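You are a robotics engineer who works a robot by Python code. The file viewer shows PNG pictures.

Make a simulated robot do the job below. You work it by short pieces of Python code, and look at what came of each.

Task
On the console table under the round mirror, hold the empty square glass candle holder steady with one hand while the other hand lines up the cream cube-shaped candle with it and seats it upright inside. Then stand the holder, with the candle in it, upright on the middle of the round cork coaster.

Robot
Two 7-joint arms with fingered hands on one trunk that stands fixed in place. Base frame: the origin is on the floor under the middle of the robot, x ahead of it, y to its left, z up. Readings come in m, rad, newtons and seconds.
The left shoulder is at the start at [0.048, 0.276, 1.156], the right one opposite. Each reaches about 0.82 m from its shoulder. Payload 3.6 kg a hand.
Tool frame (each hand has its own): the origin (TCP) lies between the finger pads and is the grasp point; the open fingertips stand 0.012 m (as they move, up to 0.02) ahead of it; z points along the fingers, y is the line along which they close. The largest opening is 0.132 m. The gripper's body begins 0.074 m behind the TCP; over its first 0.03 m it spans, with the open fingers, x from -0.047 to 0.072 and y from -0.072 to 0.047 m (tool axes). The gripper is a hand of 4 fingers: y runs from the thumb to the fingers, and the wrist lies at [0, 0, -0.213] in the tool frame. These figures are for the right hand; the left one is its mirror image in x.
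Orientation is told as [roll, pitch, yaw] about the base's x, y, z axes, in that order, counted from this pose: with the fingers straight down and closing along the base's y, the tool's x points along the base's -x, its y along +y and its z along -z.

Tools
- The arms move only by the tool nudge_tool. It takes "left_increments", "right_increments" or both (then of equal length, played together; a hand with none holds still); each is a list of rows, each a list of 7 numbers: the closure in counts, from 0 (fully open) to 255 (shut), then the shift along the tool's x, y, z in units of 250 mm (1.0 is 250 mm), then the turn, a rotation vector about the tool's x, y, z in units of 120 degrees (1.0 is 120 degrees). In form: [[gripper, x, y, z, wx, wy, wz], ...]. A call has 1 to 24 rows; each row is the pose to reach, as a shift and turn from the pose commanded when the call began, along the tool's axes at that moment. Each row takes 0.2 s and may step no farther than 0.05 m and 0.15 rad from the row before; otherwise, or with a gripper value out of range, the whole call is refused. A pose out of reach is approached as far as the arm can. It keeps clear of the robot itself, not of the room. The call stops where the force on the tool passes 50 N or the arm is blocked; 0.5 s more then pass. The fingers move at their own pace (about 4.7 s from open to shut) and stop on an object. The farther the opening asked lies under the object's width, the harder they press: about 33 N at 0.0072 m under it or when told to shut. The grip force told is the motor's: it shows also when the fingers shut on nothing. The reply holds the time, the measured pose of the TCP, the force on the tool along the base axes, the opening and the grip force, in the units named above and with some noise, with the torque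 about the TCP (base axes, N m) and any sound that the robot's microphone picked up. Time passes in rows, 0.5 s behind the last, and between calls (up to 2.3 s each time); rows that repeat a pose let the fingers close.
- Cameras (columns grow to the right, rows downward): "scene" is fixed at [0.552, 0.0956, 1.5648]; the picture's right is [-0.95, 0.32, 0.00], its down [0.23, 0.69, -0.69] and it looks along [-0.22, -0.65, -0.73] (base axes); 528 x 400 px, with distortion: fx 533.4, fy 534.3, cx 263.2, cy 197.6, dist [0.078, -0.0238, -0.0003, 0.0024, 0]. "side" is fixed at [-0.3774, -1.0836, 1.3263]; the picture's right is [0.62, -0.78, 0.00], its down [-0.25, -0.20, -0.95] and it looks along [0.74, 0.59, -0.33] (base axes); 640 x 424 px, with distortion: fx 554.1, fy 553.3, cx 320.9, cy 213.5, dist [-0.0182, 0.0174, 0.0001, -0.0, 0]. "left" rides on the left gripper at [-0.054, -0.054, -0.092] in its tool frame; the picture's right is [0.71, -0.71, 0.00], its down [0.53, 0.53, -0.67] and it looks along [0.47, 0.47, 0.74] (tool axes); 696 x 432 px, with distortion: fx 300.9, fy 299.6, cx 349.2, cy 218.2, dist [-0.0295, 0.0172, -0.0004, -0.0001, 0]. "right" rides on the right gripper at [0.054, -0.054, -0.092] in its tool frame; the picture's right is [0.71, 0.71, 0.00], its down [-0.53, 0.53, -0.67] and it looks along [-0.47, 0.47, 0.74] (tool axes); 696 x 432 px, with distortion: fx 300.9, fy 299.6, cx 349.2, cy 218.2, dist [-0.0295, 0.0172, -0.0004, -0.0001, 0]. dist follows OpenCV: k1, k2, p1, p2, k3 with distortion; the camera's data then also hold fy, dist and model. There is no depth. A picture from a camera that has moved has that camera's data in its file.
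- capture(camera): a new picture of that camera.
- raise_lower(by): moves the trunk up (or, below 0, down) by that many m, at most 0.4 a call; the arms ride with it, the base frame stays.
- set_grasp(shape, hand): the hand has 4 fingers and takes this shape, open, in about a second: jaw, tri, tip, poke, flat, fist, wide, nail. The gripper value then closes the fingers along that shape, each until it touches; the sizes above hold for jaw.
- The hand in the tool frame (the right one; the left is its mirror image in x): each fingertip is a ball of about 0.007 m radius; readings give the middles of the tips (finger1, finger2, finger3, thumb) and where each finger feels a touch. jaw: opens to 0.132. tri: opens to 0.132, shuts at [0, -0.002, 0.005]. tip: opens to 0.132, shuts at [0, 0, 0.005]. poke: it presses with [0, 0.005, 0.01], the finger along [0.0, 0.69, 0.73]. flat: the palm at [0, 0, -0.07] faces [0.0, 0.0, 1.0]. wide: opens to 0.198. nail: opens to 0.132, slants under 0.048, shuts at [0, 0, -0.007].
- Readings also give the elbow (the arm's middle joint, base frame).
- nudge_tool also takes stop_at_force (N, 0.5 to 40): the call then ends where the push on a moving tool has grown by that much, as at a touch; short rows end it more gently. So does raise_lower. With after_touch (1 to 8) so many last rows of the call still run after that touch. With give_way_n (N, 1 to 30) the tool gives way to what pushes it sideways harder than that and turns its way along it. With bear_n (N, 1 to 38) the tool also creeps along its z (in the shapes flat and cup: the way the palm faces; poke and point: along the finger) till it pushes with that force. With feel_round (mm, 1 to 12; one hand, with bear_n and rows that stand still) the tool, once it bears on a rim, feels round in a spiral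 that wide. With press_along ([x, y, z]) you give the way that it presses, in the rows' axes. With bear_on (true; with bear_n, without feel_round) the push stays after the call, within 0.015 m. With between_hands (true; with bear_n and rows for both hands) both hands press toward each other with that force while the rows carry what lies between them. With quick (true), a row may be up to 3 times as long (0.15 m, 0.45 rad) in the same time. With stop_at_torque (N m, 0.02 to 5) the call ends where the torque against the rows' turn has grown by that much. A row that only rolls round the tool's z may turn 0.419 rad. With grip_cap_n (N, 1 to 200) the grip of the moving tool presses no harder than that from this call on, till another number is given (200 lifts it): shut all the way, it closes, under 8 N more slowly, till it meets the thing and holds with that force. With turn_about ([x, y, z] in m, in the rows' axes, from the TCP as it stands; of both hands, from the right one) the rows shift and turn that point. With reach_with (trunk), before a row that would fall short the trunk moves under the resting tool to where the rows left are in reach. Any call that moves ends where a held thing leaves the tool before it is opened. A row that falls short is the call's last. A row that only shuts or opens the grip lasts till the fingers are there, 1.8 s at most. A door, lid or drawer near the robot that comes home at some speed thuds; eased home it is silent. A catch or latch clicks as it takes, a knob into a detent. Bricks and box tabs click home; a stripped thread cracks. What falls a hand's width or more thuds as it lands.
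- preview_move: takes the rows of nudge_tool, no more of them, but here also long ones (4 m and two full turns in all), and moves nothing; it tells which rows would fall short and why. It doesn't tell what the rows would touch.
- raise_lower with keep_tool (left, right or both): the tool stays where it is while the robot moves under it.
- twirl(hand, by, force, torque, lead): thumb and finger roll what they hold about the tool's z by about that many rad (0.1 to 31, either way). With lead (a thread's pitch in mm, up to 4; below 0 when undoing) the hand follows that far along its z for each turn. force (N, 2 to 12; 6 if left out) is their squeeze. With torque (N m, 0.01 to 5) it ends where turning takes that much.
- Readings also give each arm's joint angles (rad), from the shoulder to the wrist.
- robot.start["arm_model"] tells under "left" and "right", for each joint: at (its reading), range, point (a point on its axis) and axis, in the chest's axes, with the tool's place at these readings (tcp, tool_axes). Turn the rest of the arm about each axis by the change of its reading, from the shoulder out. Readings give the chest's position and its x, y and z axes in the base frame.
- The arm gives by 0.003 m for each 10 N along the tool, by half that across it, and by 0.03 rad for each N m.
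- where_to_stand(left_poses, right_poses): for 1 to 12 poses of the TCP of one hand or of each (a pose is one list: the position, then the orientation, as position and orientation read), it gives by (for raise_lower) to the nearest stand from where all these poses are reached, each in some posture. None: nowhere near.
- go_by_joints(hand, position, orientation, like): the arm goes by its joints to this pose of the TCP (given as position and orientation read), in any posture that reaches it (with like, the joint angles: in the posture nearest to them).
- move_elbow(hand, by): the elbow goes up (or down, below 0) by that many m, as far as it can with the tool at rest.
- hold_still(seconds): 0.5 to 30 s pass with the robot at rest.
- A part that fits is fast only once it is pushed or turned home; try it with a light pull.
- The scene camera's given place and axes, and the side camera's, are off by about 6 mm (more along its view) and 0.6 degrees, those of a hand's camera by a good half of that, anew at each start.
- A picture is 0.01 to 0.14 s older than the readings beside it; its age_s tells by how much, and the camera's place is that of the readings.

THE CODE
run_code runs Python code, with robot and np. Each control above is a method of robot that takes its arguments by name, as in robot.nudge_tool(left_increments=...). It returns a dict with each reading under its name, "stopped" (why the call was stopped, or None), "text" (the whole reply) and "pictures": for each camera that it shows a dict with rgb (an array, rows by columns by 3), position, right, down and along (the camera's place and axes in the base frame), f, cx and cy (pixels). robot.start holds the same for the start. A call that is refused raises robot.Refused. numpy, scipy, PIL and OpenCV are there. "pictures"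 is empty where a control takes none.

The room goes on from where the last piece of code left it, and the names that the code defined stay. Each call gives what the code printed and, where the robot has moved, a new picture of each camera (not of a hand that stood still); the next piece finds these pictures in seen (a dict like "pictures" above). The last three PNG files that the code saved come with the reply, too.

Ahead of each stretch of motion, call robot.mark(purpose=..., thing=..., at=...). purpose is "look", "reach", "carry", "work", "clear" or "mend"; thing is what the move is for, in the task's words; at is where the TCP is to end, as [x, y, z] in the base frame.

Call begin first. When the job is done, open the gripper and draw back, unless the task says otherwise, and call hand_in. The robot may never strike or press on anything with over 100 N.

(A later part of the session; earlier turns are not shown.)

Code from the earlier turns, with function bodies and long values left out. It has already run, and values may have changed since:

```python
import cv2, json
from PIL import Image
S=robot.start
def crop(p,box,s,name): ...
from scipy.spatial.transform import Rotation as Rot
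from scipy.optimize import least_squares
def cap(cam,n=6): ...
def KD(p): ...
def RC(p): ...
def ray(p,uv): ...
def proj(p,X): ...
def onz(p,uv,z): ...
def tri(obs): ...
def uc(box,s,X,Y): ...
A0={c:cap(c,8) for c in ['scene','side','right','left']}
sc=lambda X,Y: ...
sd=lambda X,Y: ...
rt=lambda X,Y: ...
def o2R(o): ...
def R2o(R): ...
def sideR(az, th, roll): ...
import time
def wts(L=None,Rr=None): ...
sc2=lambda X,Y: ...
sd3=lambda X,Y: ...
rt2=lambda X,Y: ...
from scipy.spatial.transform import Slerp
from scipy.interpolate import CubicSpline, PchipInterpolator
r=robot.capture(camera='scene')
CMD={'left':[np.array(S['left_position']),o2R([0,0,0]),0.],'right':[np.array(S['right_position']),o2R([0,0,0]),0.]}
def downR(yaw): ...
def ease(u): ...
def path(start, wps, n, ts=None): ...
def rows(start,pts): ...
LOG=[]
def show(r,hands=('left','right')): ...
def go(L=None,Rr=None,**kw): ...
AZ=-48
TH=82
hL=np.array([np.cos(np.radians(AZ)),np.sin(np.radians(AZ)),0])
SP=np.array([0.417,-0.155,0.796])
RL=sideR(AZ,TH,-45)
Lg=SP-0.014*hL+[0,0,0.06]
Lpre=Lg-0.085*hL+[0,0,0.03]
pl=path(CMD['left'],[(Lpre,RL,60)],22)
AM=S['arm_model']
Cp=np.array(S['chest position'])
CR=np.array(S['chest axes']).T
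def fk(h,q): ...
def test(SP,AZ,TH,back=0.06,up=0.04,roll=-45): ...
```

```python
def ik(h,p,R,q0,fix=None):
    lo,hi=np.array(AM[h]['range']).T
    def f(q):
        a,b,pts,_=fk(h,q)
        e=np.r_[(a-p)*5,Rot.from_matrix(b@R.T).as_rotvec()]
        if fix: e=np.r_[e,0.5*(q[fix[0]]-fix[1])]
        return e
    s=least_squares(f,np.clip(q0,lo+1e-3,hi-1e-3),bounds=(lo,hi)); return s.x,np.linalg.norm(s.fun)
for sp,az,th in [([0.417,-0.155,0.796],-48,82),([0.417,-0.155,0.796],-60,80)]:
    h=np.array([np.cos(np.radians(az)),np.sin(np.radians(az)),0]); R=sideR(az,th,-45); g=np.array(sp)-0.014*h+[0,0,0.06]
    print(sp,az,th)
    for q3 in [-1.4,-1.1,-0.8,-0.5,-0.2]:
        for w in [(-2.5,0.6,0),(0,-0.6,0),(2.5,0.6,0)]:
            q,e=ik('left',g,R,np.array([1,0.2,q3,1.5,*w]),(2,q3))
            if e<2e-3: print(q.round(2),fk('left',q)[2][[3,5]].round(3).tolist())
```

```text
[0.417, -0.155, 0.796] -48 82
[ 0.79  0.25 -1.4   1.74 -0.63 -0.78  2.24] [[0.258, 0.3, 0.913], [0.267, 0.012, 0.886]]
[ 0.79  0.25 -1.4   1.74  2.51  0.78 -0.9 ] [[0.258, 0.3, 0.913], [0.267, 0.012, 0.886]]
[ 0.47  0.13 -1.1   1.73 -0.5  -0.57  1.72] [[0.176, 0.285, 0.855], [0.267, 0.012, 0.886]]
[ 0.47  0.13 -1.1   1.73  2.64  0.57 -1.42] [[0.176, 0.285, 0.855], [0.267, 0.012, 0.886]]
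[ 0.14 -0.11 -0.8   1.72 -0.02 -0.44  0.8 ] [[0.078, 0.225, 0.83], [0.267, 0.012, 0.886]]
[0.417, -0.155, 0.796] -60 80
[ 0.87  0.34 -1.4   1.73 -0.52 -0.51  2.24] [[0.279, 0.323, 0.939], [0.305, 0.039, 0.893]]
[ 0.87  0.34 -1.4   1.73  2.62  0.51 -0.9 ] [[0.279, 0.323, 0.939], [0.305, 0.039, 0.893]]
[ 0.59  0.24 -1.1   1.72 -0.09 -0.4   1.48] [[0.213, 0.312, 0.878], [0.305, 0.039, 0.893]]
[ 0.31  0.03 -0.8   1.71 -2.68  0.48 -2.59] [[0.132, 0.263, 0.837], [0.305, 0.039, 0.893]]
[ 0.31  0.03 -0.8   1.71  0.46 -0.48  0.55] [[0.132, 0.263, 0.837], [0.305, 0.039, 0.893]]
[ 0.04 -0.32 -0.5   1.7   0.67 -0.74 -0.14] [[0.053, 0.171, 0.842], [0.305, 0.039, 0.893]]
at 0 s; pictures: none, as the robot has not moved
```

```python
def jpath(h,q0,q1,n,g0,g1,pend=None,Rend=None):
    out=[]
    for i in range(1,n+1):
        u=0.4*i/n+0.6*ease(i/n); p,R,_,_=fk(h,q0+(q1-q0)*u); out.append((p,R,g0+(g1-g0)*u))
    if pend is not None: out[-1]=(pend,Rend,g1)
    return out
q0=np.array(S['left_joint angles'])
for sp,az,th in [([0.417,-0.155,0.796],-48,80),([0.417,-0.155,0.796],-55,80),([0.42,-0.155,0.796],-60,80),([0.42,-0.145,0.796],-60,82),([0.42,-0.145,0.796],-55,82)]:
  for q3 in [-1.55,-1.35]:
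    h=np.array([np.cos(np.radians(az)),np.sin(np.radians(az)),0]); R=sideR(az,th,-45); g=np.array(sp)-0.014*h+[0,0,0.06]; pre=g-0.07*h+[0,0,0.03]
    q1,e=ik('left',pre,R,np.array([1,0.2,q3,1.5,-0.5,-0.6,2.2]),(2,q3))
    pl=jpath('left',q0,q1,22,0,60,pre,R)
    print(sp,az,th,q1.round(2),robot.preview_move(left_increments=rows(CMD['left'],pl+[((g+pre)/2,R,60),(g,R,60)]))['text'].split('\n')[0][:230])
print(np.array([p for p,_,_ in pl]))
```

```text
[0.417, -0.155, 0.796] -48 80 [ 0.9   0.42 -1.55  2.08 -0.55 -1.03  2.28] left hand would fall short: row 16 (row 16: the arm would meet the robot's body; short by 0.015 m and 3.787 rad; another posture of the arm reaches the last pose; with reach_with the robot looks for a place from which the rows are
[0.417, -0.155, 0.796] -48 80 [ 0.67  0.39 -1.35  2.08 -0.52 -0.89  2.  ] left hand would fall short: row 16 (row 16: the arm would meet the robot's body; short by 0.015 m and 3.718 rad; another posture of the arm reaches the last pose; with reach_with the robot looks for a place from which the rows are
[0.417, -0.155, 0.796] -55 80 [ 0.95  0.51 -1.55  2.07 -0.55 -0.83  2.34] left hand would fall short: row 16 (row 16: the arm would meet the robot's body; short by 0.013 m and 3.63 rad; another posture of the arm reaches the last pose; with reach_with the robot looks for a place from which the rows are 
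[0.417, -0.155, 0.796] -55 80 [ 0.73  0.48 -1.35  2.07 -0.45 -0.72  2.04] left hand would fall short: row 16 (row 16: the arm would meet the robot's body; short by 0.014 m and 3.473 rad; another posture of the arm reaches the last pose; with reach_with the robot looks for a place from which the rows are
[0.42, -0.155, 0.796] -60 80 [ 0.99  0.56 -1.55  2.04 -0.57 -0.68  2.4 ] left hand would fall short: row 16 (row 16: the arm would meet the robot's body; short by 0.011 m and 3.299 rad; another posture of the arm reaches the last pose; with reach_with the robot looks for a place from which the rows are
[0.42, -0.155, 0.796] -60 80 [ 0.79  0.54 -1.35  2.04 -0.41 -0.58  2.07] left hand would fall short: row 16, 17, 18, 19, 20, 21, 22, 23, 24 (row 16: the arm would meet the robot's body; short by 0.006 m and 1.676 rad; another posture of the arm reaches the last pose; with reach_with the robot looks for
[0.42, -0.145, 0.796] -60 82 [ 0.96  0.59 -1.55  2.04 -0.67 -0.66  2.46] left hand would fall short: row 16, 17, 18, 19, 20, 21, 22, 23, 24 (row 16: the arm would meet the robot's body; short by 0.005 m and 1.763 rad; another posture of the arm reaches the last pose; with reach_with the robot looks for
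[0.42, -0.145, 0.796] -60 82 [ 0.76  0.57 -1.35  2.04 -0.51 -0.54  2.14] left hand would fall short: row 16, 17, 18, 19, 20, 21, 22, 23, 24 (row 16: the arm would meet the robot's body; short by 0.006 m and 1.745 rad; another posture of the arm reaches the last pose; with reach_with the robot looks for
[0.42, -0.145, 0.796] -55 82 [ 0.92  0.54 -1.55  2.07 -0.63 -0.8   2.39] left hand would fall short: row 16, 21, 22, 23, 24 (row 16: the arm would meet the robot's body; short by 0.011 m and 3.334 rad; another posture of the arm reaches the last pose; with reach_with the robot looks for a place from wh
[0.42, -0.145, 0.796] -55 82 [ 0.72  0.52 -1.35  2.07 -0.53 -0.68  2.1 ] left hand would fall short: row 16, 17, 18, 19, 20, 21, 22, 23, 24 (row 16: the arm would meet the robot's body; short by 0.011 m and 3.037 rad; another posture of the arm reaches the last pose; with reach_with the robot looks for
[[ 0.3407 -0.0749  1.0282]
 [ 0.3324 -0.0823  1.0193]
 [ 0.322  -0.0912  1.0102]
 [ 0.31   -0.1013  1.0019]
 [ 0.2969 -0.1123  0.9955]
 [ 0.2838 -0.1238  0.9917]
 [ 0.272  -0.1352  0.9909]
 [ 0.2627 -0.1459  0.993 ]
 [ 0.2573 -0.1554  0.9972]
 [ 0.2567 -0.163   1.0026]
 [ 0.2612 -0.1681  1.0074]
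 [ 0.2705 -0.1703  1.0103]
 [ 0.2836 -0.1692  1.0098]
 [ 0.2992 -0.1649  1.0051]
 [ 0.3156 -0.1575  0.996 ]
 [ 0.3311 -0.1475  0.9829]
 [ 0.3446 -0.1356  0.9667]
 [ 0.3554 -0.1226  0.9488]
 [ 0.3631 -0.1093  0.9306]
 [ 0.368  -0.0966  0.9133]
 [ 0.3707 -0.0854  0.8982]
 [ 0.3718 -0.0762  0.886 ]]
at 0 s; pictures: scene, side
```

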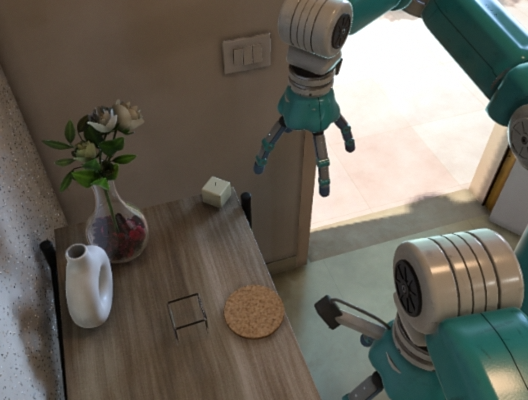

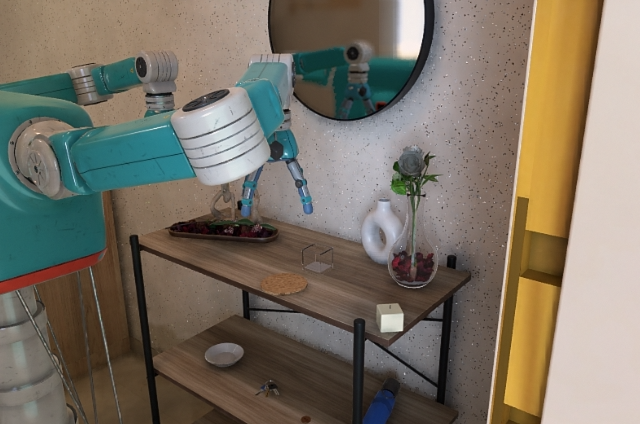

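```python
AZ=-53;TH=81
hL=np.array([np.cos(np.radians(AZ)),np.sin(np.radians(AZ)),0]); RL=sideR(AZ,TH,-45)
SP=np.array([0.417,-0.155,0.796]); Lg=SP-0.014*hL+[0,0,0.06]; Lpre=Lg-0.07*hL+[0,0,0.04]
print(wts([(Lg,RL),(Lpre,RL),(Lg+0.01*hL-[0,0,0.005],RL)]))
q1,e=ik('left',Lpre,RL,np.array([1,0.2,-1.5,1.5,-0.5,-0.6,2.2]),(2,-1.5)); print(q1,e,fk('left',q1)[2][[3,5]])
robot.mark(purpose='reach',thing='square glass candle holder',at=Lpre.tolist())
r=robot.go_by_joints(hand='left',position=Lpre.tolist(),orientation=R2o(RL).tolist(),like=q1.tolist()); show(r)
CMD['left']=[Lpre,RL,0]
```

```text
0.0
[ 0.8967  0.4877 -1.5     2.0948 -0.5381 -0.8741  2.2605] 6.111917382813164e-11 [[0.2823 0.365  0.9565]
 [0.24   0.08   0.9293]]
stopped: None t 4.7
time: 4.7
left_position: [0.3666, -0.0877, 0.8966]
left_orientation: [1.353, -0.771, -2.343]
left_contact_force: [-0.1, 0.2, 0.2]
left_torque: [-0.01, -0.04, 0.01]
left_opening: 0.1316
left_finger_force: 0.2
left_shape: jaw
left_fingertips: [[-0.0733, 0.0, 0.0046], [0.0006, 0.0726, 0.0048], [0.0731, -0.0001, 0.0052], [0.0001, -0.0725, 0.0055]]
left_joint angles: [0.89, 0.487, -1.496, 2.096, -0.538, -0.871, 2.253]
left_elbow: [0.2794, 0.3679, 0.9558]
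right_position: [0.303, -0.4396, 1.0368]
right_orientation: [-0.001, 0.002, -0.002]
right_contact_force: [0.8, 0.4, -0.2]
right_torque: [0.01, -0.02, -0.01]
right_opening: 0.1318
right_finger_force: 0.1
right_shape: jaw
right_fingertips: [[0.0717, -0.0001, 0.0056], [0.0009, 0.0725, 0.0046], [-0.0721, 0.0, 0.0047], [-0.0002, -0.0734, 0.0048]]
right_joint angles: [0.026, 1.77, 0.304, 2.149, 1.901, -1.702, -0.932]
right_elbow: [0.0555, -0.5849, 1.206]
trunk travel left (down, up): [-0.411, 0.265]
chest position: [0.0079, -0.0001, 1.1337]
chest axes: [[0.9994, -0.0003, -0.0342], [0.0003, 1.0, 0.0], [0.0342, -0.0001, 0.9994]]
at 5 s; pictures: scene, left, side
```

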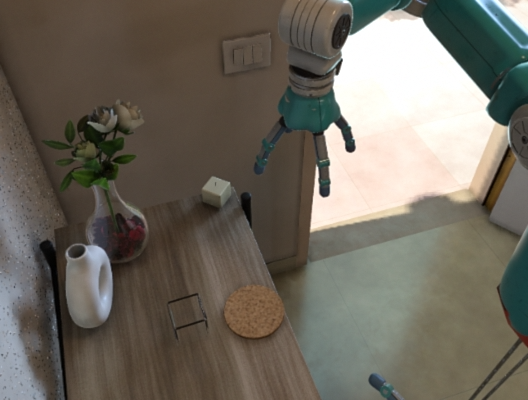

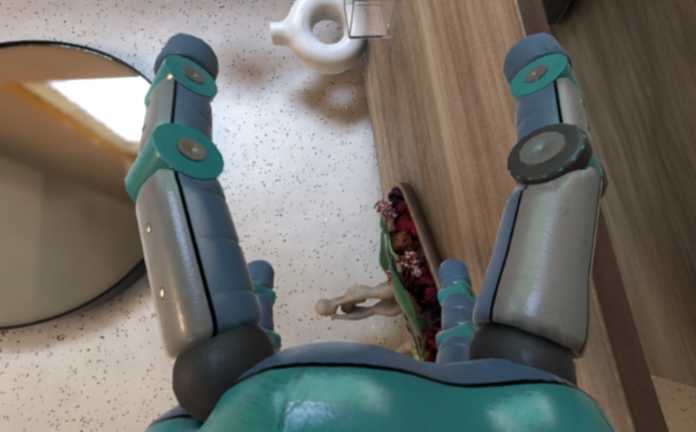

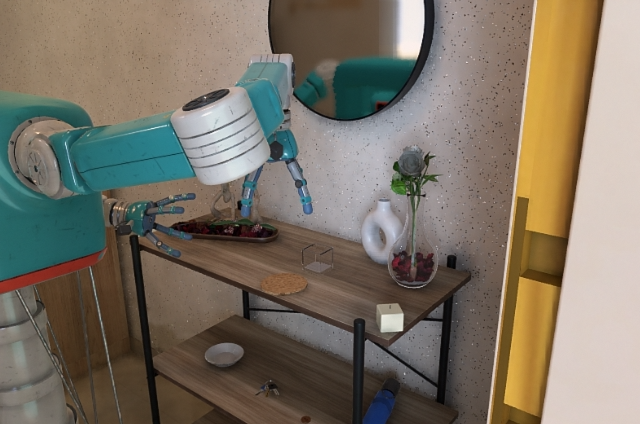

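```python
print(robot.preview_move(left_increments=rows(CMD['left'],path(CMD['left'],[(Lg+0.01*hL-[0,0,0.005],RL,60)],6)))['text'])
robot.mark(purpose='reach',thing='square glass candle holder',at=[0.523,-0.358,0.84])
r=robot.set_grasp(shape='tip',hand='right'); print(r['right_fingertips'])
pr=path(CMD['right'],[(np.array([0.505,-0.362,0.945]),downR(2),85),(np.array([0.523,-0.358,0.888]),downR(2),95)],13)
r=go(Rr=pr)
A1={c:cap(c,8) for c in ['scene','side','right','left']}
crop(A1['right'],(200,80,500,320),4,'a.png')
```

```text
every row is in reach
left fingertips at the last pose, as now bent (base frame): [[0.381, -0.193, 0.901], [0.464, -0.131, 0.901], [0.454, -0.118, 0.799], [0.371, -0.18, 0.799]]
[[0.0906, -0.0003, -0.0048], [0.0009, 0.0725, 0.0046], [-0.0903, 0.0003, -0.0051], [-0.0002, -0.0734, 0.0048]]
right err [-0.0469 -0.0108  0.0899] [-0.001   0.001  -0.0119]
CMD reset
stopped: None t 8.3
time: 8.3
right_position: [0.4761, -0.3688, 0.9779]
right_orientation: [-0.001, 0.001, 0.023]
right_contact_force: [0.2, -0.7, 0.0]
right_torque: [-0.01, -0.04, -0.01]
right_opening: 0.0933
right_finger_force: 0.0
right_shape: tip
right_fingertips: [[0.0963, -0.0004, -0.0095], [0.0001, 0.0547, 0.0052], [-0.096, 0.0002, -0.0097], [-0.0007, -0.0549, 0.0051]]
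right_joint angles: [-1.154, 2.559, 1.044, 1.508, 2.1, -1.222, -1.124]
right_elbow: [0.2158, -0.468, 1.2765]
right hand out of reach, approached as far as the arm can: row 8 (row 8: joint 1, 2 at its end (1 is at the shoulder); short by 0.011 m and 0.0 rad)
right joints allow a turn about the tool's z of: [4.014, -1.745]
trunk travel left (down, up): [-0.411, 0.265]
chest position: [0.0093, 0.0002, 1.1334]
chest axes: [[0.9994, -0.0002, -0.0347], [0.0002, 1.0, 0.0], [0.0347, 0.0, 0.9994]]
at 8 s; pictures: scene, right, side, a.png
```

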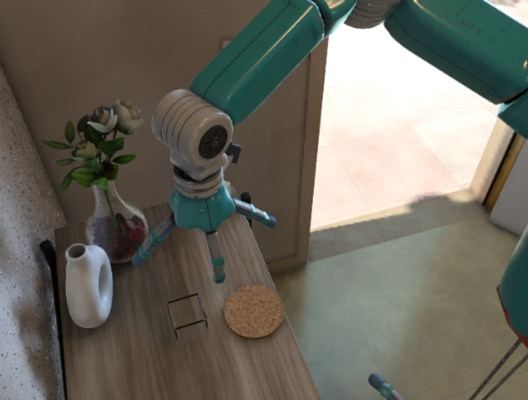

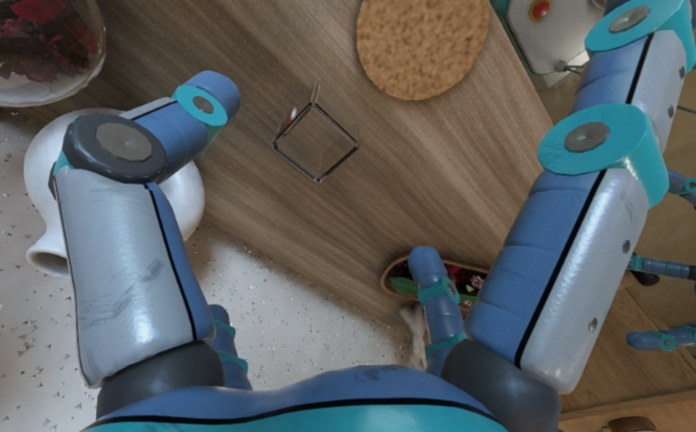

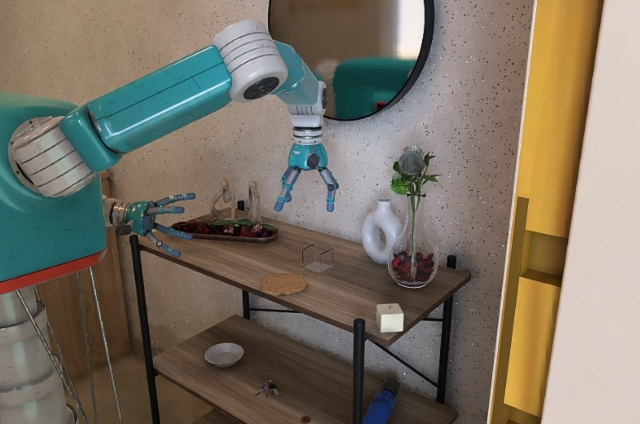

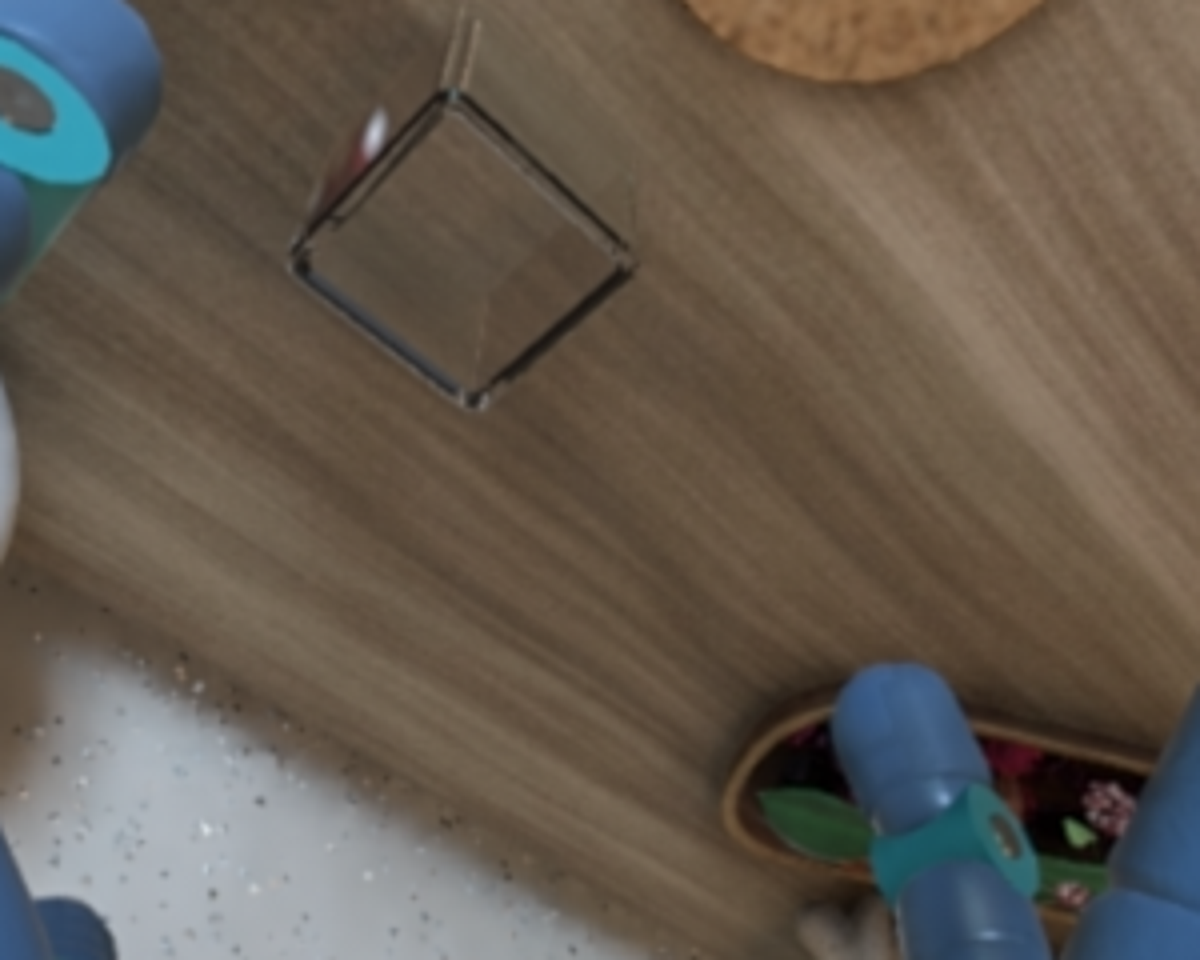

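```python
qn=np.array(r['right_joint angles'])
print(fk('right',qn)[0])
tg=np.array([0.523,-0.358,0.89])
sols=[]
for q1_ in [0.6,0.9,1.2,1.5,1.8]:
    for q3_ in [-2,-1,0]:
        q,e=ik('right',tg,downR(2),np.array([q1_,1.0,q3_,1.2,1.9,-1.3,-1]),(0,q1_))
        if e<2e-3: print(q.round(2),fk('right',q)[2][3].round(3)); sols.append(q); break
for q in sols:
    print(q.round(2)); print(np.array([np.r_[fk('right',qn+(q-qn)*u)[0],fk('right',qn+(q-qn)*u)[2][5],fk('right',qn+(q-qn)*u)[2][3]] for u in np.linspace(0,1,9)]).round(3))
def pv(L=None,Rr=None):
    a={}
    if L is not None: a['left_increments']=rows(CMD['left'],L)
    if Rr is not None: a['right_increments']=rows(CMD['right'],Rr)
    return [l for l in robot.preview_move(**a)['text'].split('\n') if 'fingertips' not in l]
print(pv(Rr=path(CMD['right'],[(tg,downR(2),95),(tg-[0,0,0.05],downR(2),95)],10)))
print(pv(Rr=path(CMD['right'],[(tg,downR(2),95),(tg-[0,0,0.05],downR(2),95),(tg,downR(2),95),(SP+[0,0,0.05],downR(37),95)],24)))
```

```text
[ 0.4761 -0.3705  0.9793]
[ 0.9   0.88 -0.55  1.45  1.15 -1.84 -1.08] [ 0.266 -0.475  1.038]
[ 1.2   1.1  -1.15  1.47  1.53 -1.49 -1.  ] [ 0.271 -0.498  1.127]
[ 1.5   1.14 -1.64  1.47  1.77 -1.25 -1.02] [ 0.278 -0.487  1.189]
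[ 1.8   1.07 -2.13  1.46  2.06 -1.01 -1.11] [ 0.29  -0.454  1.245]
[ 0.9   0.88 -0.55  1.45  1.15 -1.84 -1.08]
[[ 0.476 -0.371  0.979  0.476 -0.37   1.192  0.219 -0.473  1.277]
 [ 0.464 -0.493  1.048  0.439 -0.463  1.257  0.156 -0.511  1.298]
 [ 0.421 -0.59   1.078  0.388 -0.547  1.284  0.098 -0.546  1.286]
 [ 0.378 -0.651  1.06   0.345 -0.612  1.267  0.059 -0.574  1.244]
 [ 0.359 -0.667  1.006  0.332 -0.647  1.216  0.049 -0.592  1.183]
 [ 0.375 -0.639  0.941  0.356 -0.64   1.153  0.072 -0.593  1.119]
 [ 0.419 -0.57   0.892  0.411 -0.587  1.104  0.124 -0.575  1.066]
 [ 0.475 -0.472  0.874  0.476 -0.49   1.086  0.194 -0.535  1.037]
 [ 0.523 -0.358  0.89   0.523 -0.358  1.103  0.266 -0.475  1.038]]
[ 1.2   1.1  -1.15  1.47  1.53 -1.49 -1.  ]
[[ 0.476 -0.371  0.979  0.476 -0.37   1.192  0.219 -0.473  1.277]
 [ 0.466 -0.489  1.044  0.441 -0.461  1.253  0.159 -0.505  1.304]
 [ 0.428 -0.582  1.071  0.392 -0.545  1.278  0.104 -0.537  1.298]
 [ 0.392 -0.636  1.051  0.353 -0.608  1.259  0.067 -0.565  1.263]
 [ 0.38  -0.646  0.998  0.344 -0.638  1.207  0.06  -0.585  1.212]
 [ 0.401 -0.609  0.937  0.372 -0.626  1.148  0.085 -0.591  1.159]
 [ 0.441 -0.537  0.894  0.426 -0.569  1.104  0.137 -0.579  1.121]
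 [ 0.486 -0.447  0.878  0.484 -0.474  1.089  0.205 -0.548  1.109]
 [ 0.523 -0.358  0.89   0.523 -0.358  1.103  0.271 -0.498  1.127]]
[ 1.5   1.14 -1.64  1.47  1.77 -1.25 -1.02]
[[ 0.476 -0.371  0.979  0.476 -0.37   1.192  0.219 -0.473  1.277]
 [ 0.466 -0.493  1.043  0.439 -0.467  1.253  0.157 -0.503  1.308]
 [ 0.428 -0.586  1.067  0.388 -0.555  1.273  0.1   -0.535  1.302]
 [ 0.394 -0.636  1.039  0.349 -0.619  1.246  0.065 -0.564  1.266]
 [ 0.39  -0.634  0.979  0.345 -0.643  1.186  0.063 -0.584  1.215]
 [ 0.417 -0.584  0.918  0.381 -0.62   1.124  0.096 -0.588  1.169]
 [ 0.457 -0.503  0.88   0.438 -0.552  1.086  0.155 -0.574  1.143]
 [ 0.493 -0.418  0.871  0.491 -0.457  1.08   0.222 -0.539  1.15 ]
 [ 0.523 -0.358  0.89   0.523 -0.358  1.103  0.278 -0.487  1.189]]
[ 1.8   1.07 -2.13  1.46  2.06 -1.01 -1.11]
[[ 0.476 -0.371  0.979  0.476 -0.37   1.192  0.219 -0.473  1.277]
 [ 0.464 -0.5    1.043  0.435 -0.478  1.252  0.152 -0.505  1.31 ]
 [ 0.423 -0.595  1.056  0.377 -0.575  1.263  0.092 -0.539  1.3  ]
 [ 0.394 -0.634  1.013  0.339 -0.638  1.219  0.061 -0.569  1.257]
 [ 0.4   -0.61   0.941  0.347 -0.649  1.144  0.07  -0.587  1.203]
 [ 0.433 -0.536  0.881  0.394 -0.605  1.079  0.117 -0.585  1.161]
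 [ 0.469 -0.444  0.852  0.453 -0.522  1.049  0.185 -0.56   1.151]
 [ 0.495 -0.376  0.854  0.499 -0.43   1.059  0.25  -0.515  1.181]
 [ 0.523 -0.358  0.89   0.523 -0.358  1.103  0.29  -0.454  1.245]]
['right hand would fall short: row 1, 2, 3, 4, 5, 6, 7, 8, 9, 10 (row 1: joint 1, 2 at its end (1 is at the shoulder); short by 0.005 m and 0.0 rad; another posture of the arm reaches the last pose; with reach_with the robot looks for a place from which the rows are in reach)']
['right hand would fall short: row 1, 2, 3, 4, 5, 6, 7, 8, 9, 10, 11, 12, 13, 14, 15, 16, 17, 18, 19, 20, 21, 22, 23, 24 (row 1: joint 1, 2 at its end (1 is at the shoulder); short by 0.004 m and 0.0 rad; another posture of the arm reaches the last pose; with reach_with the robot looks for a place from which the rows are in reach)']
at 8 s; pictures: scene, side
```

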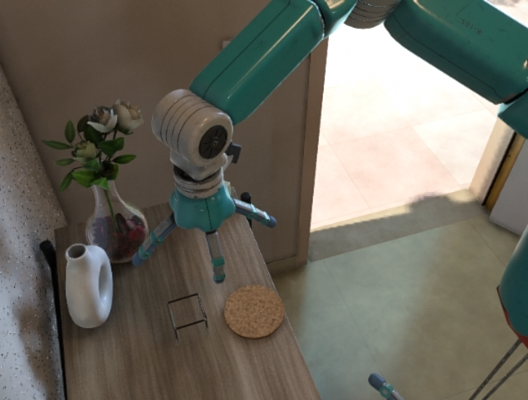

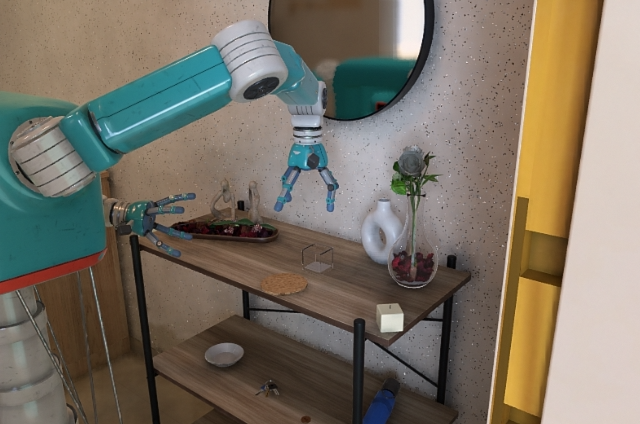

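```python
t0=time.time()
res=[]
for w1 in [(0.38,-0.41,0.98),(0.35,-0.42,0.98),(0.32,-0.43,1.0),(0.30,-0.44,1.0),(0.35,-0.46,0.97),(0.32,-0.47,0.98),(0.36,-0.44,0.93),(0.33,-0.44,0.93),(0.30,-0.44,0.95),(0.28,-0.46,0.97)]:
    for dz in [0.0,0.05]:
        w1=np.array(w1); w2=np.array([w1[0]+0.03,w1[1]+0.025,max(0.905,w1[2]-0.02-dz)])
        pr=path(CMD['right'],[(w1,downR(2),85),(w2,downR(2),85),(tg,downR(2),95)],20)
        t=pv(Rr=pr+[(tg-[0,0,0.05],downR(2),95),(SP+[0,0,0.05],downR(37),95)]); print(w1,w2,t[0][:20],t[0][t[0].find('('):][:90])
print(time.time()-t0)
```

```text
[ 0.38 -0.41  0.98] [ 0.41  -0.385  0.96 ] right hand would fal (row 14: joint 1, 2 at its end (1 is at the shoulder); short by 0.009 m and 0.0 rad; anoth
[ 0.38 -0.41  0.98] [ 0.41  -0.385  0.91 ] right hand would fal (row 14: joint 1, 2 at its end (1 is at the shoulder); short by 0.004 m and 0.0 rad; anoth
[ 0.35 -0.42  0.98] [ 0.38  -0.395  0.96 ] right hand would fal (row 15: joint 1, 2 at its end (1 is at the shoulder); short by 0.015 m and 0.0 rad; anoth
[ 0.35 -0.42  0.98] [ 0.38  -0.395  0.91 ] right hand would fal (row 15: joint 1, 2 at its end (1 is at the shoulder); short by 0.009 m and 0.0 rad; anoth
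[ 0.32 -0.43  1.  ] [ 0.35  -0.405  0.98 ] right hand would fal (row 16: joint 1, 2 at its end (1 is at the shoulder); short by 0.023 m and 0.0 rad; anoth
[ 0.32 -0.43  1.  ] [ 0.35  -0.405  0.93 ] right hand would fal (row 16: joint 1, 2 at its end (1 is at the shoulder); short by 0.018 m and 0.0 rad; anoth
[ 0.3  -0.44  1.  ] [ 0.33  -0.415  0.98 ] right hand would fal (row 16: joint 1, 2 at its end (1 is at the shoulder); short by 0.019 m and 0.0 rad; anoth
[ 0.3  -0.44  1.  ] [ 0.33  -0.415  0.93 ] right hand would fal (row 16: joint 1, 2 at its end (1 is at the shoulder); short by 0.011 m and 0.0 rad; anoth
[ 0.35 -0.46  0.97] [ 0.38  -0.435  0.95 ] right hand would fal (row 15: joint 1, 2 at its end (1 is at the shoulder); short by 0.011 m and 0.0 rad; anoth
[ 0.35 -0.46  0.97] [ 0.38  -0.435  0.905] right hand would fal (row 15: joint 1, 2 at its end (1 is at the shoulder); short by 0.004 m and 0.0 rad; anoth
[ 0.32 -0.47  0.98] [ 0.35  -0.445  0.96 ] right hand would fal (row 16: joint 1, 2 at its end (1 is at the shoulder); short by 0.022 m and 0.0 rad; anoth
[ 0.32 -0.47  0.98] [ 0.35  -0.445  0.91 ] right hand would fal (row 16: joint 1, 2 at its end (1 is at the shoulder); short by 0.015 m and 0.0 rad; anoth
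[ 0.36 -0.44  0.93] [ 0.39  -0.415  0.91 ] right hand would fal (row 15: joint 1, 2 at its end (1 is at the shoulder); short by 0.021 m and 0.0 rad; anoth
[ 0.36 -0.44  0.93] [ 0.39  -0.415  0.905] right hand would fal (row 15: joint 1, 2 at its end (1 is at the shoulder); short by 0.021 m and 0.0 rad; anoth
[ 0.33 -0.44  0.93] [ 0.36  -0.415  0.91 ] right hand would fal (row 15: joint 1, 2 at its end (1 is at the shoulder); short by 0.013 m and 0.0 rad; anoth
[ 0.33 -0.44  0.93] [ 0.36  -0.415  0.905] right hand would fal (row 15: joint 1, 2 at its end (1 is at the shoulder); short by 0.012 m and 0.0 rad; anoth
[ 0.3  -0.44  0.95] [ 0.33  -0.415  0.93 ] right hand would fal (row 16: joint 1, 2 at its end (1 is at the shoulder); short by 0.025 m and 0.0 rad; anoth
[ 0.3  -0.44  0.95] [ 0.33  -0.415  0.905] right hand would fal (row 16: joint 1, 2 at its end (1 is at the shoulder); short by 0.02 m and 0.0 rad; anothe
[ 0.28 -0.46  0.97] [ 0.31  -0.435  0.95 ] right hand would fal (row 16: joint 1, 2 at its end (1 is at the shoulder); short by 0.016 m and 0.0 rad; anoth
[ 0.28 -0.46  0.97] [ 0.31  -0.435  0.905] right hand would fal (row 16: joint 1, 2 at its end (1 is at the shoulder); short by 0.006 m and 0.0 rad; anoth
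6.934621810913086
at 8 s; pictures: scene, side
```

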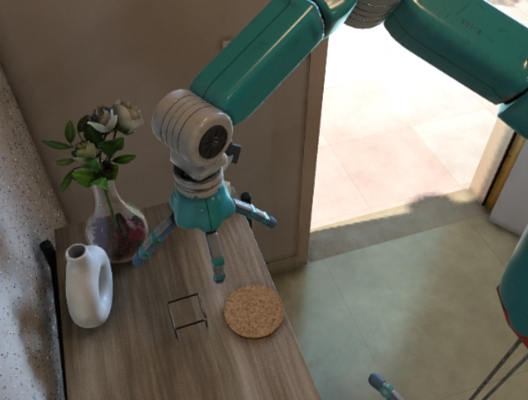

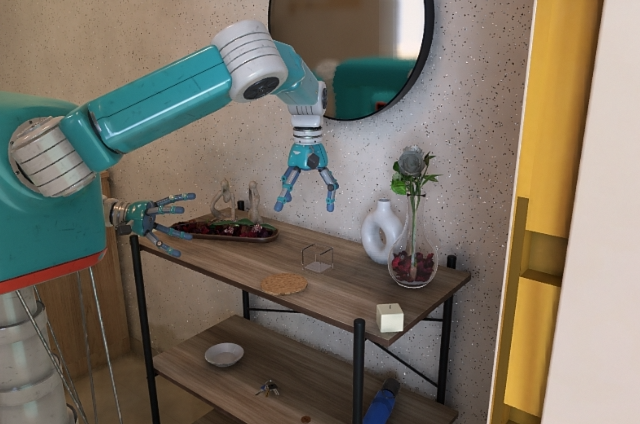

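```python
def handpts(p,R):
    L=[[0.103,0,-0.01],[-0.103,0,-0.01],[0,0.062,0.01],[0,-0.062,0.01],[0.07,-0.07,-0.092]]+[[0.07*np.cos(a),0.07*np.sin(a),-0.213] for a in np.arange(0,6.28,0.785)]+[[0.047*np.cos(a),0.047*np.sin(a),-0.1] for a in np.arange(0,6.28,0.785)]
    return p+np.array(L)@R.T
obs=[([0.541,-0.569,1.075],0.035),([0.58,-0.54,1.07],0.07),([0.6,-0.557,0.85],0.06),([0.654,-0.445,0.87],0.055)]
tg=np.array([0.523,-0.358,0.92])
for w in [(0.38,-0.39,0.99),(0.35,-0.39,0.99),(0.32,-0.40,0.99),(0.30,-0.41,0.99)]:
    qa,e=ik('right',np.array(w),downR(2),qn,(0,-1.05))
    for q1_ in [1.0,1.3]:
        qb,e2=ik('right',tg,downR(2),sols[1],(0,q1_))
        tr=[fk('right',qa+(qb-qa)*u) for u in np.linspace(0,1,21)]
        H=np.concatenate([handpts(t[0],t[1]) for t in tr])
        print(w,qa.round(2),round(e,3),q1_,'clear',[round(float(np.linalg.norm(H-c,axis=1).min()-rr),3) for c,rr in obs],'minz',H[:,2].min().round(3),'miny',min(t[0][1] for t in tr).round(3))
```

```text
(0.38, -0.39, 0.99) [-1.05  2.24  1.06  1.93  1.95 -1.28 -0.97] 0.0 1.0 clear [0.023, 0.007, 0.034, 0.021] minz 0.886 miny -0.585
(0.38, -0.39, 0.99) [-1.05  2.24  1.06  1.93  1.95 -1.28 -0.97] 0.0 1.3 clear [0.021, 0.003, 0.041, 0.024] minz 0.88 miny -0.556
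(0.35, -0.39, 0.99) [-1.05  2.15  1.09  2.05  1.91 -1.31 -0.91] 0.0 1.0 clear [0.029, 0.011, 0.04, 0.022] minz 0.885 miny -0.566
(0.35, -0.39, 0.99) [-1.05  2.15  1.09  2.05  1.91 -1.31 -0.91] 0.0 1.3 clear [0.026, 0.007, 0.05, 0.028] minz 0.878 miny -0.532
(0.32, -0.4, 0.99) [-1.05  2.03  1.11  2.15  1.88 -1.35 -0.9 ] 0.0 1.0 clear [0.031, 0.011, 0.044, 0.024] minz 0.883 miny -0.548
(0.32, -0.4, 0.99) [-1.05  2.03  1.11  2.15  1.88 -1.35 -0.9 ] 0.0 1.3 clear [0.033, 0.011, 0.06, 0.032] minz 0.875 miny -0.511
(0.3, -0.41, 0.99) [-1.05  1.95  1.13  2.21  1.85 -1.39 -0.91] 0.0 1.0 clear [0.032, 0.011, 0.049, 0.026] minz 0.88 miny -0.538
(0.3, -0.41, 0.99) [-1.05  1.95  1.13  2.21  1.85 -1.39 -0.91] 0.0 1.3 clear [0.036, 0.014, 0.069, 0.037] minz 0.872 miny -0.498
at 8 s; pictures: none, as the robot has not moved
```

```python
for w in [(0.37,-0.37,0.98),(0.34,-0.38,0.98)]:
  qa,e=ik('right',np.array(w),downR(2),qn,(0,-1.05))
  print(pv(Rr=path(CMD['right'],[(np.array(w),downR(2),95)],6)))
  for t2 in [(0.48,-0.35,0.93),(0.45,-0.35,0.94),(0.42,-0.35,0.95)]:
        qb,e2=ik('right',np.array(t2),downR(2),sols[1],(0,1.2))
        tr=[fk('right',qa+(qb-qa)*u) for u in np.linspace(0,1,21)]
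        H=np.concatenate([handpts(t[0],t[1]) for t in tr])
        print(w,t2,qa.round(2),qb.round(2),'clear',[round(float(np.linalg.norm(H-c,axis=1).min()-rr),3) for c,rr in obs],'minz',H[:,2].min().round(3),'miny',min(t[0][1] for t in tr).round(3))
```

```text
['every row is in reach']
(0.37, -0.37, 0.98) (0.48, -0.35, 0.93) [-1.05  2.26  1.05  2.    1.93 -1.24 -0.89] [ 1.2   1.22 -1.09  1.7   1.58 -1.56 -0.87] clear [0.058, 0.049, 0.08, 0.065] minz 0.902 miny -0.525
(0.37, -0.37, 0.98) (0.45, -0.35, 0.94) [-1.05  2.26  1.05  2.    1.93 -1.24 -0.89] [ 1.2   1.31 -1.09  1.84  1.61 -1.54 -0.81] clear [0.068, 0.058, 0.105, 0.093] minz 0.916 miny -0.507
(0.37, -0.37, 0.98) (0.42, -0.35, 0.95) [-1.05  2.26  1.05  2.    1.93 -1.24 -0.89] [ 1.2   1.39 -1.09  1.97  1.65 -1.53 -0.76] clear [0.079, 0.065, 0.129, 0.121] minz 0.929 miny -0.491
['every row is in reach']
(0.34, -0.38, 0.98) (0.48, -0.35, 0.93) [-1.05  2.15  1.07  2.11  1.89 -1.28 -0.86] [ 1.2   1.22 -1.09  1.7   1.58 -1.56 -0.87] clear [0.071, 0.052, 0.087, 0.068] minz 0.9 miny -0.504
(0.34, -0.38, 0.98) (0.45, -0.35, 0.94) [-1.05  2.15  1.07  2.11  1.89 -1.28 -0.86] [ 1.2   1.31 -1.09  1.84  1.61 -1.54 -0.81] clear [0.094, 0.08, 0.112, 0.096] minz 0.914 miny -0.488
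(0.34, -0.38, 0.98) (0.42, -0.35, 0.95) [-1.05  2.15  1.07  2.11  1.89 -1.28 -0.86] [ 1.2   1.39 -1.09  1.97  1.65 -1.53 -0.76] clear [0.105, 0.089, 0.136, 0.124] minz 0.927 miny -0.474
at 8 s; pictures: scene, side
```

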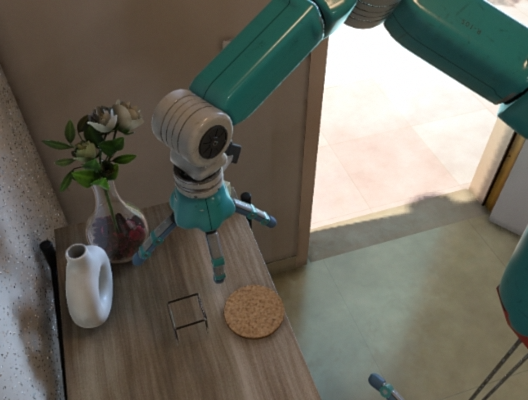

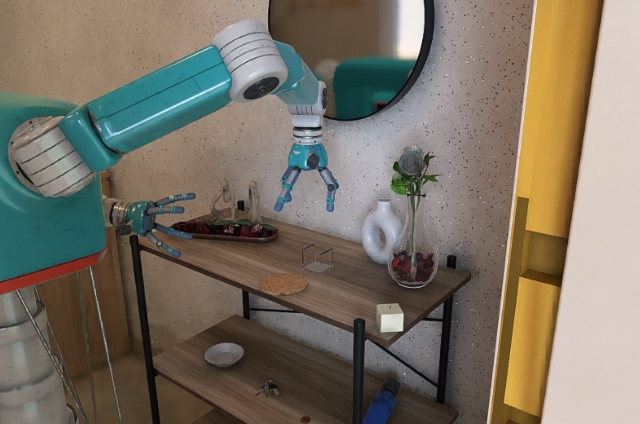

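```python
w=np.array([0.355,-0.37,0.98]); t2=np.array([0.455,-0.35,0.935])
robot.mark(purpose='mend',thing='square glass candle holder',at=t2.tolist())
r=go(Rr=path(CMD['right'],[(w,downR(2),95)],6))
qb,e2=ik('right',t2,downR(2),sols[1],(0,1.25))
r=robot.go_by_joints(hand='right',position=t2.tolist(),orientation=R2o(downR(2)).tolist(),like=qb.tolist()); show(r,['right'])
CMD['right']=[t2,downR(2),95]
A2={c:cap(c,8) for c in ['scene','side','right']}
crop(A2['right'],(200,80,500,320),4,'a.png')
```

```text
right err [ 0.     -0.0021 -0.0005] [-0.0017 -0.0081  0.0071]
stopped: None t 9.9
time: 9.9
right_position: [0.355, -0.3721, 0.9795]
right_orientation: [-0.002, -0.008, 0.042]
right_contact_force: [0.3, -1.0, 0.2]
right_torque: [-0.02, 0.01, 0.0]
right_opening: 0.0832
right_finger_force: 0.0
right_shape: tip
right_fingertips: [[0.0951, 0.0, -0.0078], [0.0002, 0.0482, 0.0052], [-0.0955, -0.0002, -0.0072], [0.0003, -0.0498, 0.0063]]
right_joint angles: [-0.84, 2.248, 0.824, 2.072, 1.967, -1.176, -0.897]
right_elbow: [0.1324, -0.5286, 1.289]
right joints allow a turn about the tool's z of: [4.014, -2.094]
trunk travel left (down, up): [-0.411, 0.265]
chest position: [0.0092, 0.0001, 1.1338]
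chest axes: [[0.9994, -0.0001, -0.0345], [0.0001, 1.0, 0.0001], [0.0345, -0.0001, 0.9994]]
stopped: None t 14.2
time: 14.2
right_position: [0.4543, -0.3493, 0.9351]
right_orientation: [0.002, 0.001, 0.035]
right_contact_force: [-0.6, 0.1, 0.6]
right_torque: [-0.01, 0.01, 0.0]
right_opening: 0.0832
right_finger_force: 0.1
right_shape: tip
right_fingertips: [[0.0951, 0.0, -0.0078], [0.0002, 0.0482, 0.0052], [-0.0955, -0.0002, -0.0072], [0.0003, -0.0498, 0.0063]]
right_joint angles: [1.222, 1.304, -1.129, 1.824, 1.618, -1.518, -0.826]
right_elbow: [0.2291, -0.5328, 1.1672]
trunk travel left (down, up): [-0.411, 0.265]
chest position: [0.0077, -0.0007, 1.1335]
chest axes: [[0.9994, -0.0001, -0.0343], [0.0001, 1.0, 0.0], [0.0343, 0.0, 0.9994]]
at 14 s; pictures: scene, right, side, a.png
```

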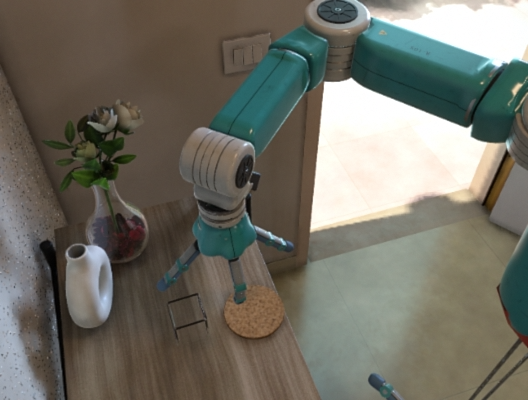

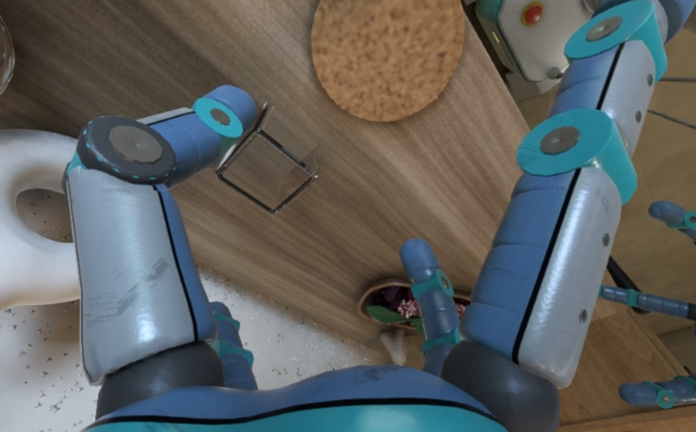

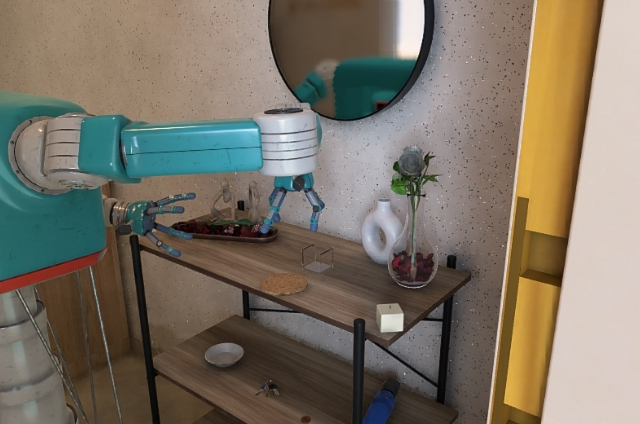

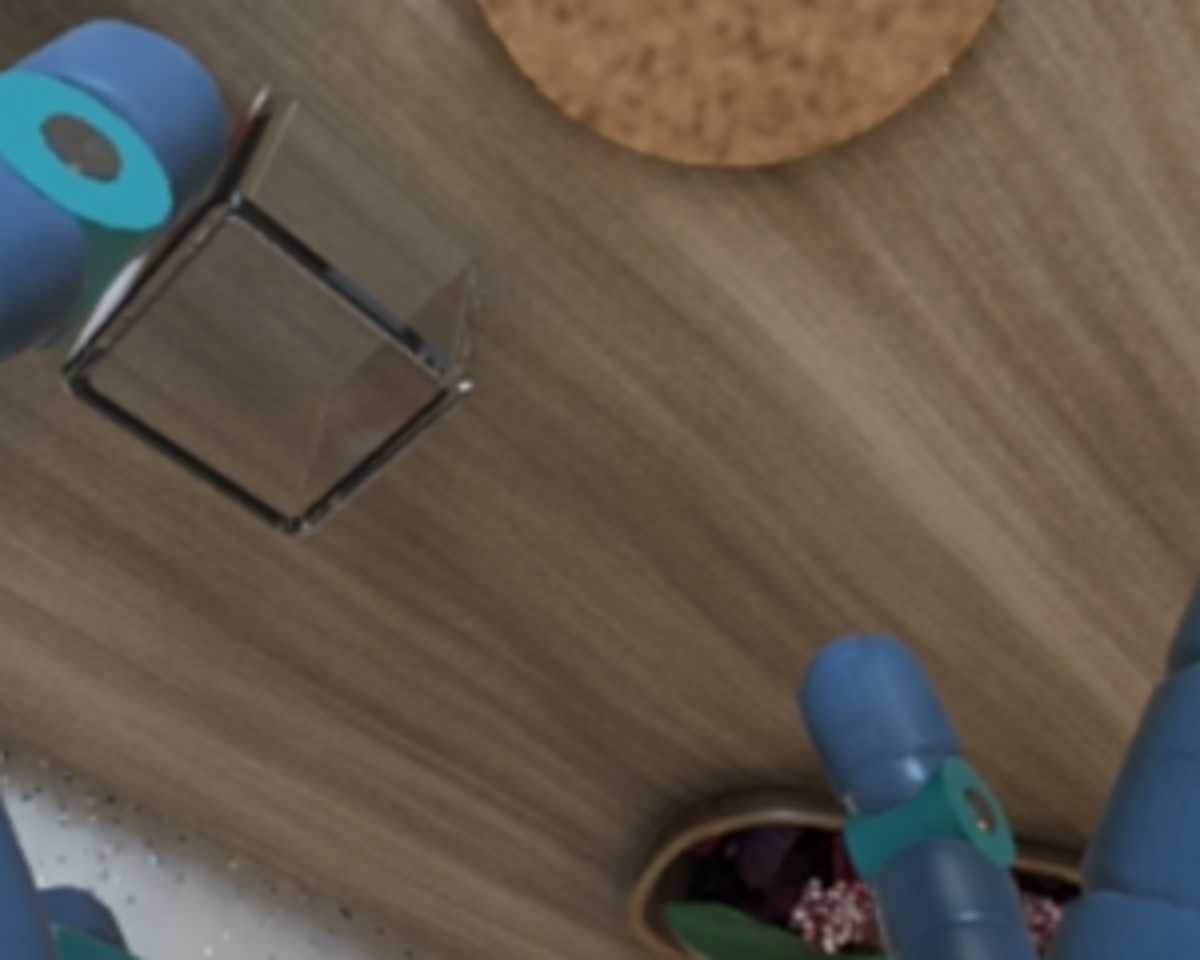

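```python
def toolpose(r,h): return np.array(r[h+'_position']),o2R(r[h+'_orientation'])
def camtool(p,r,h):
    a,R=toolpose(r,h); return R.T@(p['position']-a), R.T@RC(p)
print(camtool(A2['right'],r,'right')); print(camtool(A0['right'],S,'right')); print(camtool(A0['left'],S,'left'))
def overlay(p,box,s,name,polys=(),circles=(),gain=1):
    im=np.array(Image.fromarray(p['rgb']).crop(box).resize(((box[2]-box[0])*s,(box[3]-box[1])*s),Image.BICUBIC))
    im=np.clip(im*float(gain),0,255).astype(np.uint8)
    T=lambda uv:((uv-box[:2]+0.5)*s-0.5)
    for i,pl in enumerate(polys):
        cv2.polylines(im,[(T(proj(p,pl))*16).round().astype(np.int32)],True,[(0,255,0),(255,0,0),(255,255,0),(0,255,255)][i%4],1,cv2.LINE_AA,4)
    for c,rad in circles:
        d=c-p['position']; d/=np.linalg.norm(d); a=np.cross(d,[0.3,0.5,0.8]); a/=np.linalg.norm(a); b=np.cross(d,a)
        pl=np.array([c+rad*(a*np.cos(t)+b*np.sin(t)) for t in np.linspace(0,6.283,30)])
        cv2.polylines(im,[(T(proj(p,pl))*16).round().astype(np.int32)],True,(255,255,0),1,cv2.LINE_AA,4)
    Image.fromarray(im).save(name)
def tips(r,h):
    a,R=toolpose(r,h); return [(a+R@np.array(t),0.007) for t in r[h+'_fingertips']]
rA2=r
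overlay(A0['right'],(100,0,600,330),3,'a.png',circles=tips(S,'right'))
overlay(A2['scene'],(140,200,420,400),5,'b.png',circles=tips(r,'right')+tips(r,'left'),gain=1.5)
overlay(A2['side'],(100,160,360,300),6,'c.png',circles=tips(r,'right')+tips(r,'left'),gain=1.3)
```

```text
(array([ 0.0533, -0.0555, -0.0919]), array([[ 0.7075, -0.5249, -0.4732],
       [ 0.7067,  0.526 ,  0.4732],
       [ 0.0005, -0.6692,  0.7431]]))
(array([ 0.0533, -0.0538, -0.0919]), array([[ 0.7086, -0.524 , -0.4726],
       [ 0.7056,  0.5256,  0.4752],
       [-0.0007, -0.6702,  0.7422]]))
(array([-0.0563, -0.053 , -0.0909]), array([[ 0.7061,  0.5264,  0.4737],
       [-0.7081,  0.5246,  0.4726],
       [ 0.0003, -0.6691,  0.7431]]))
at 14 s; pictures: a.png, b.png, c.png
```

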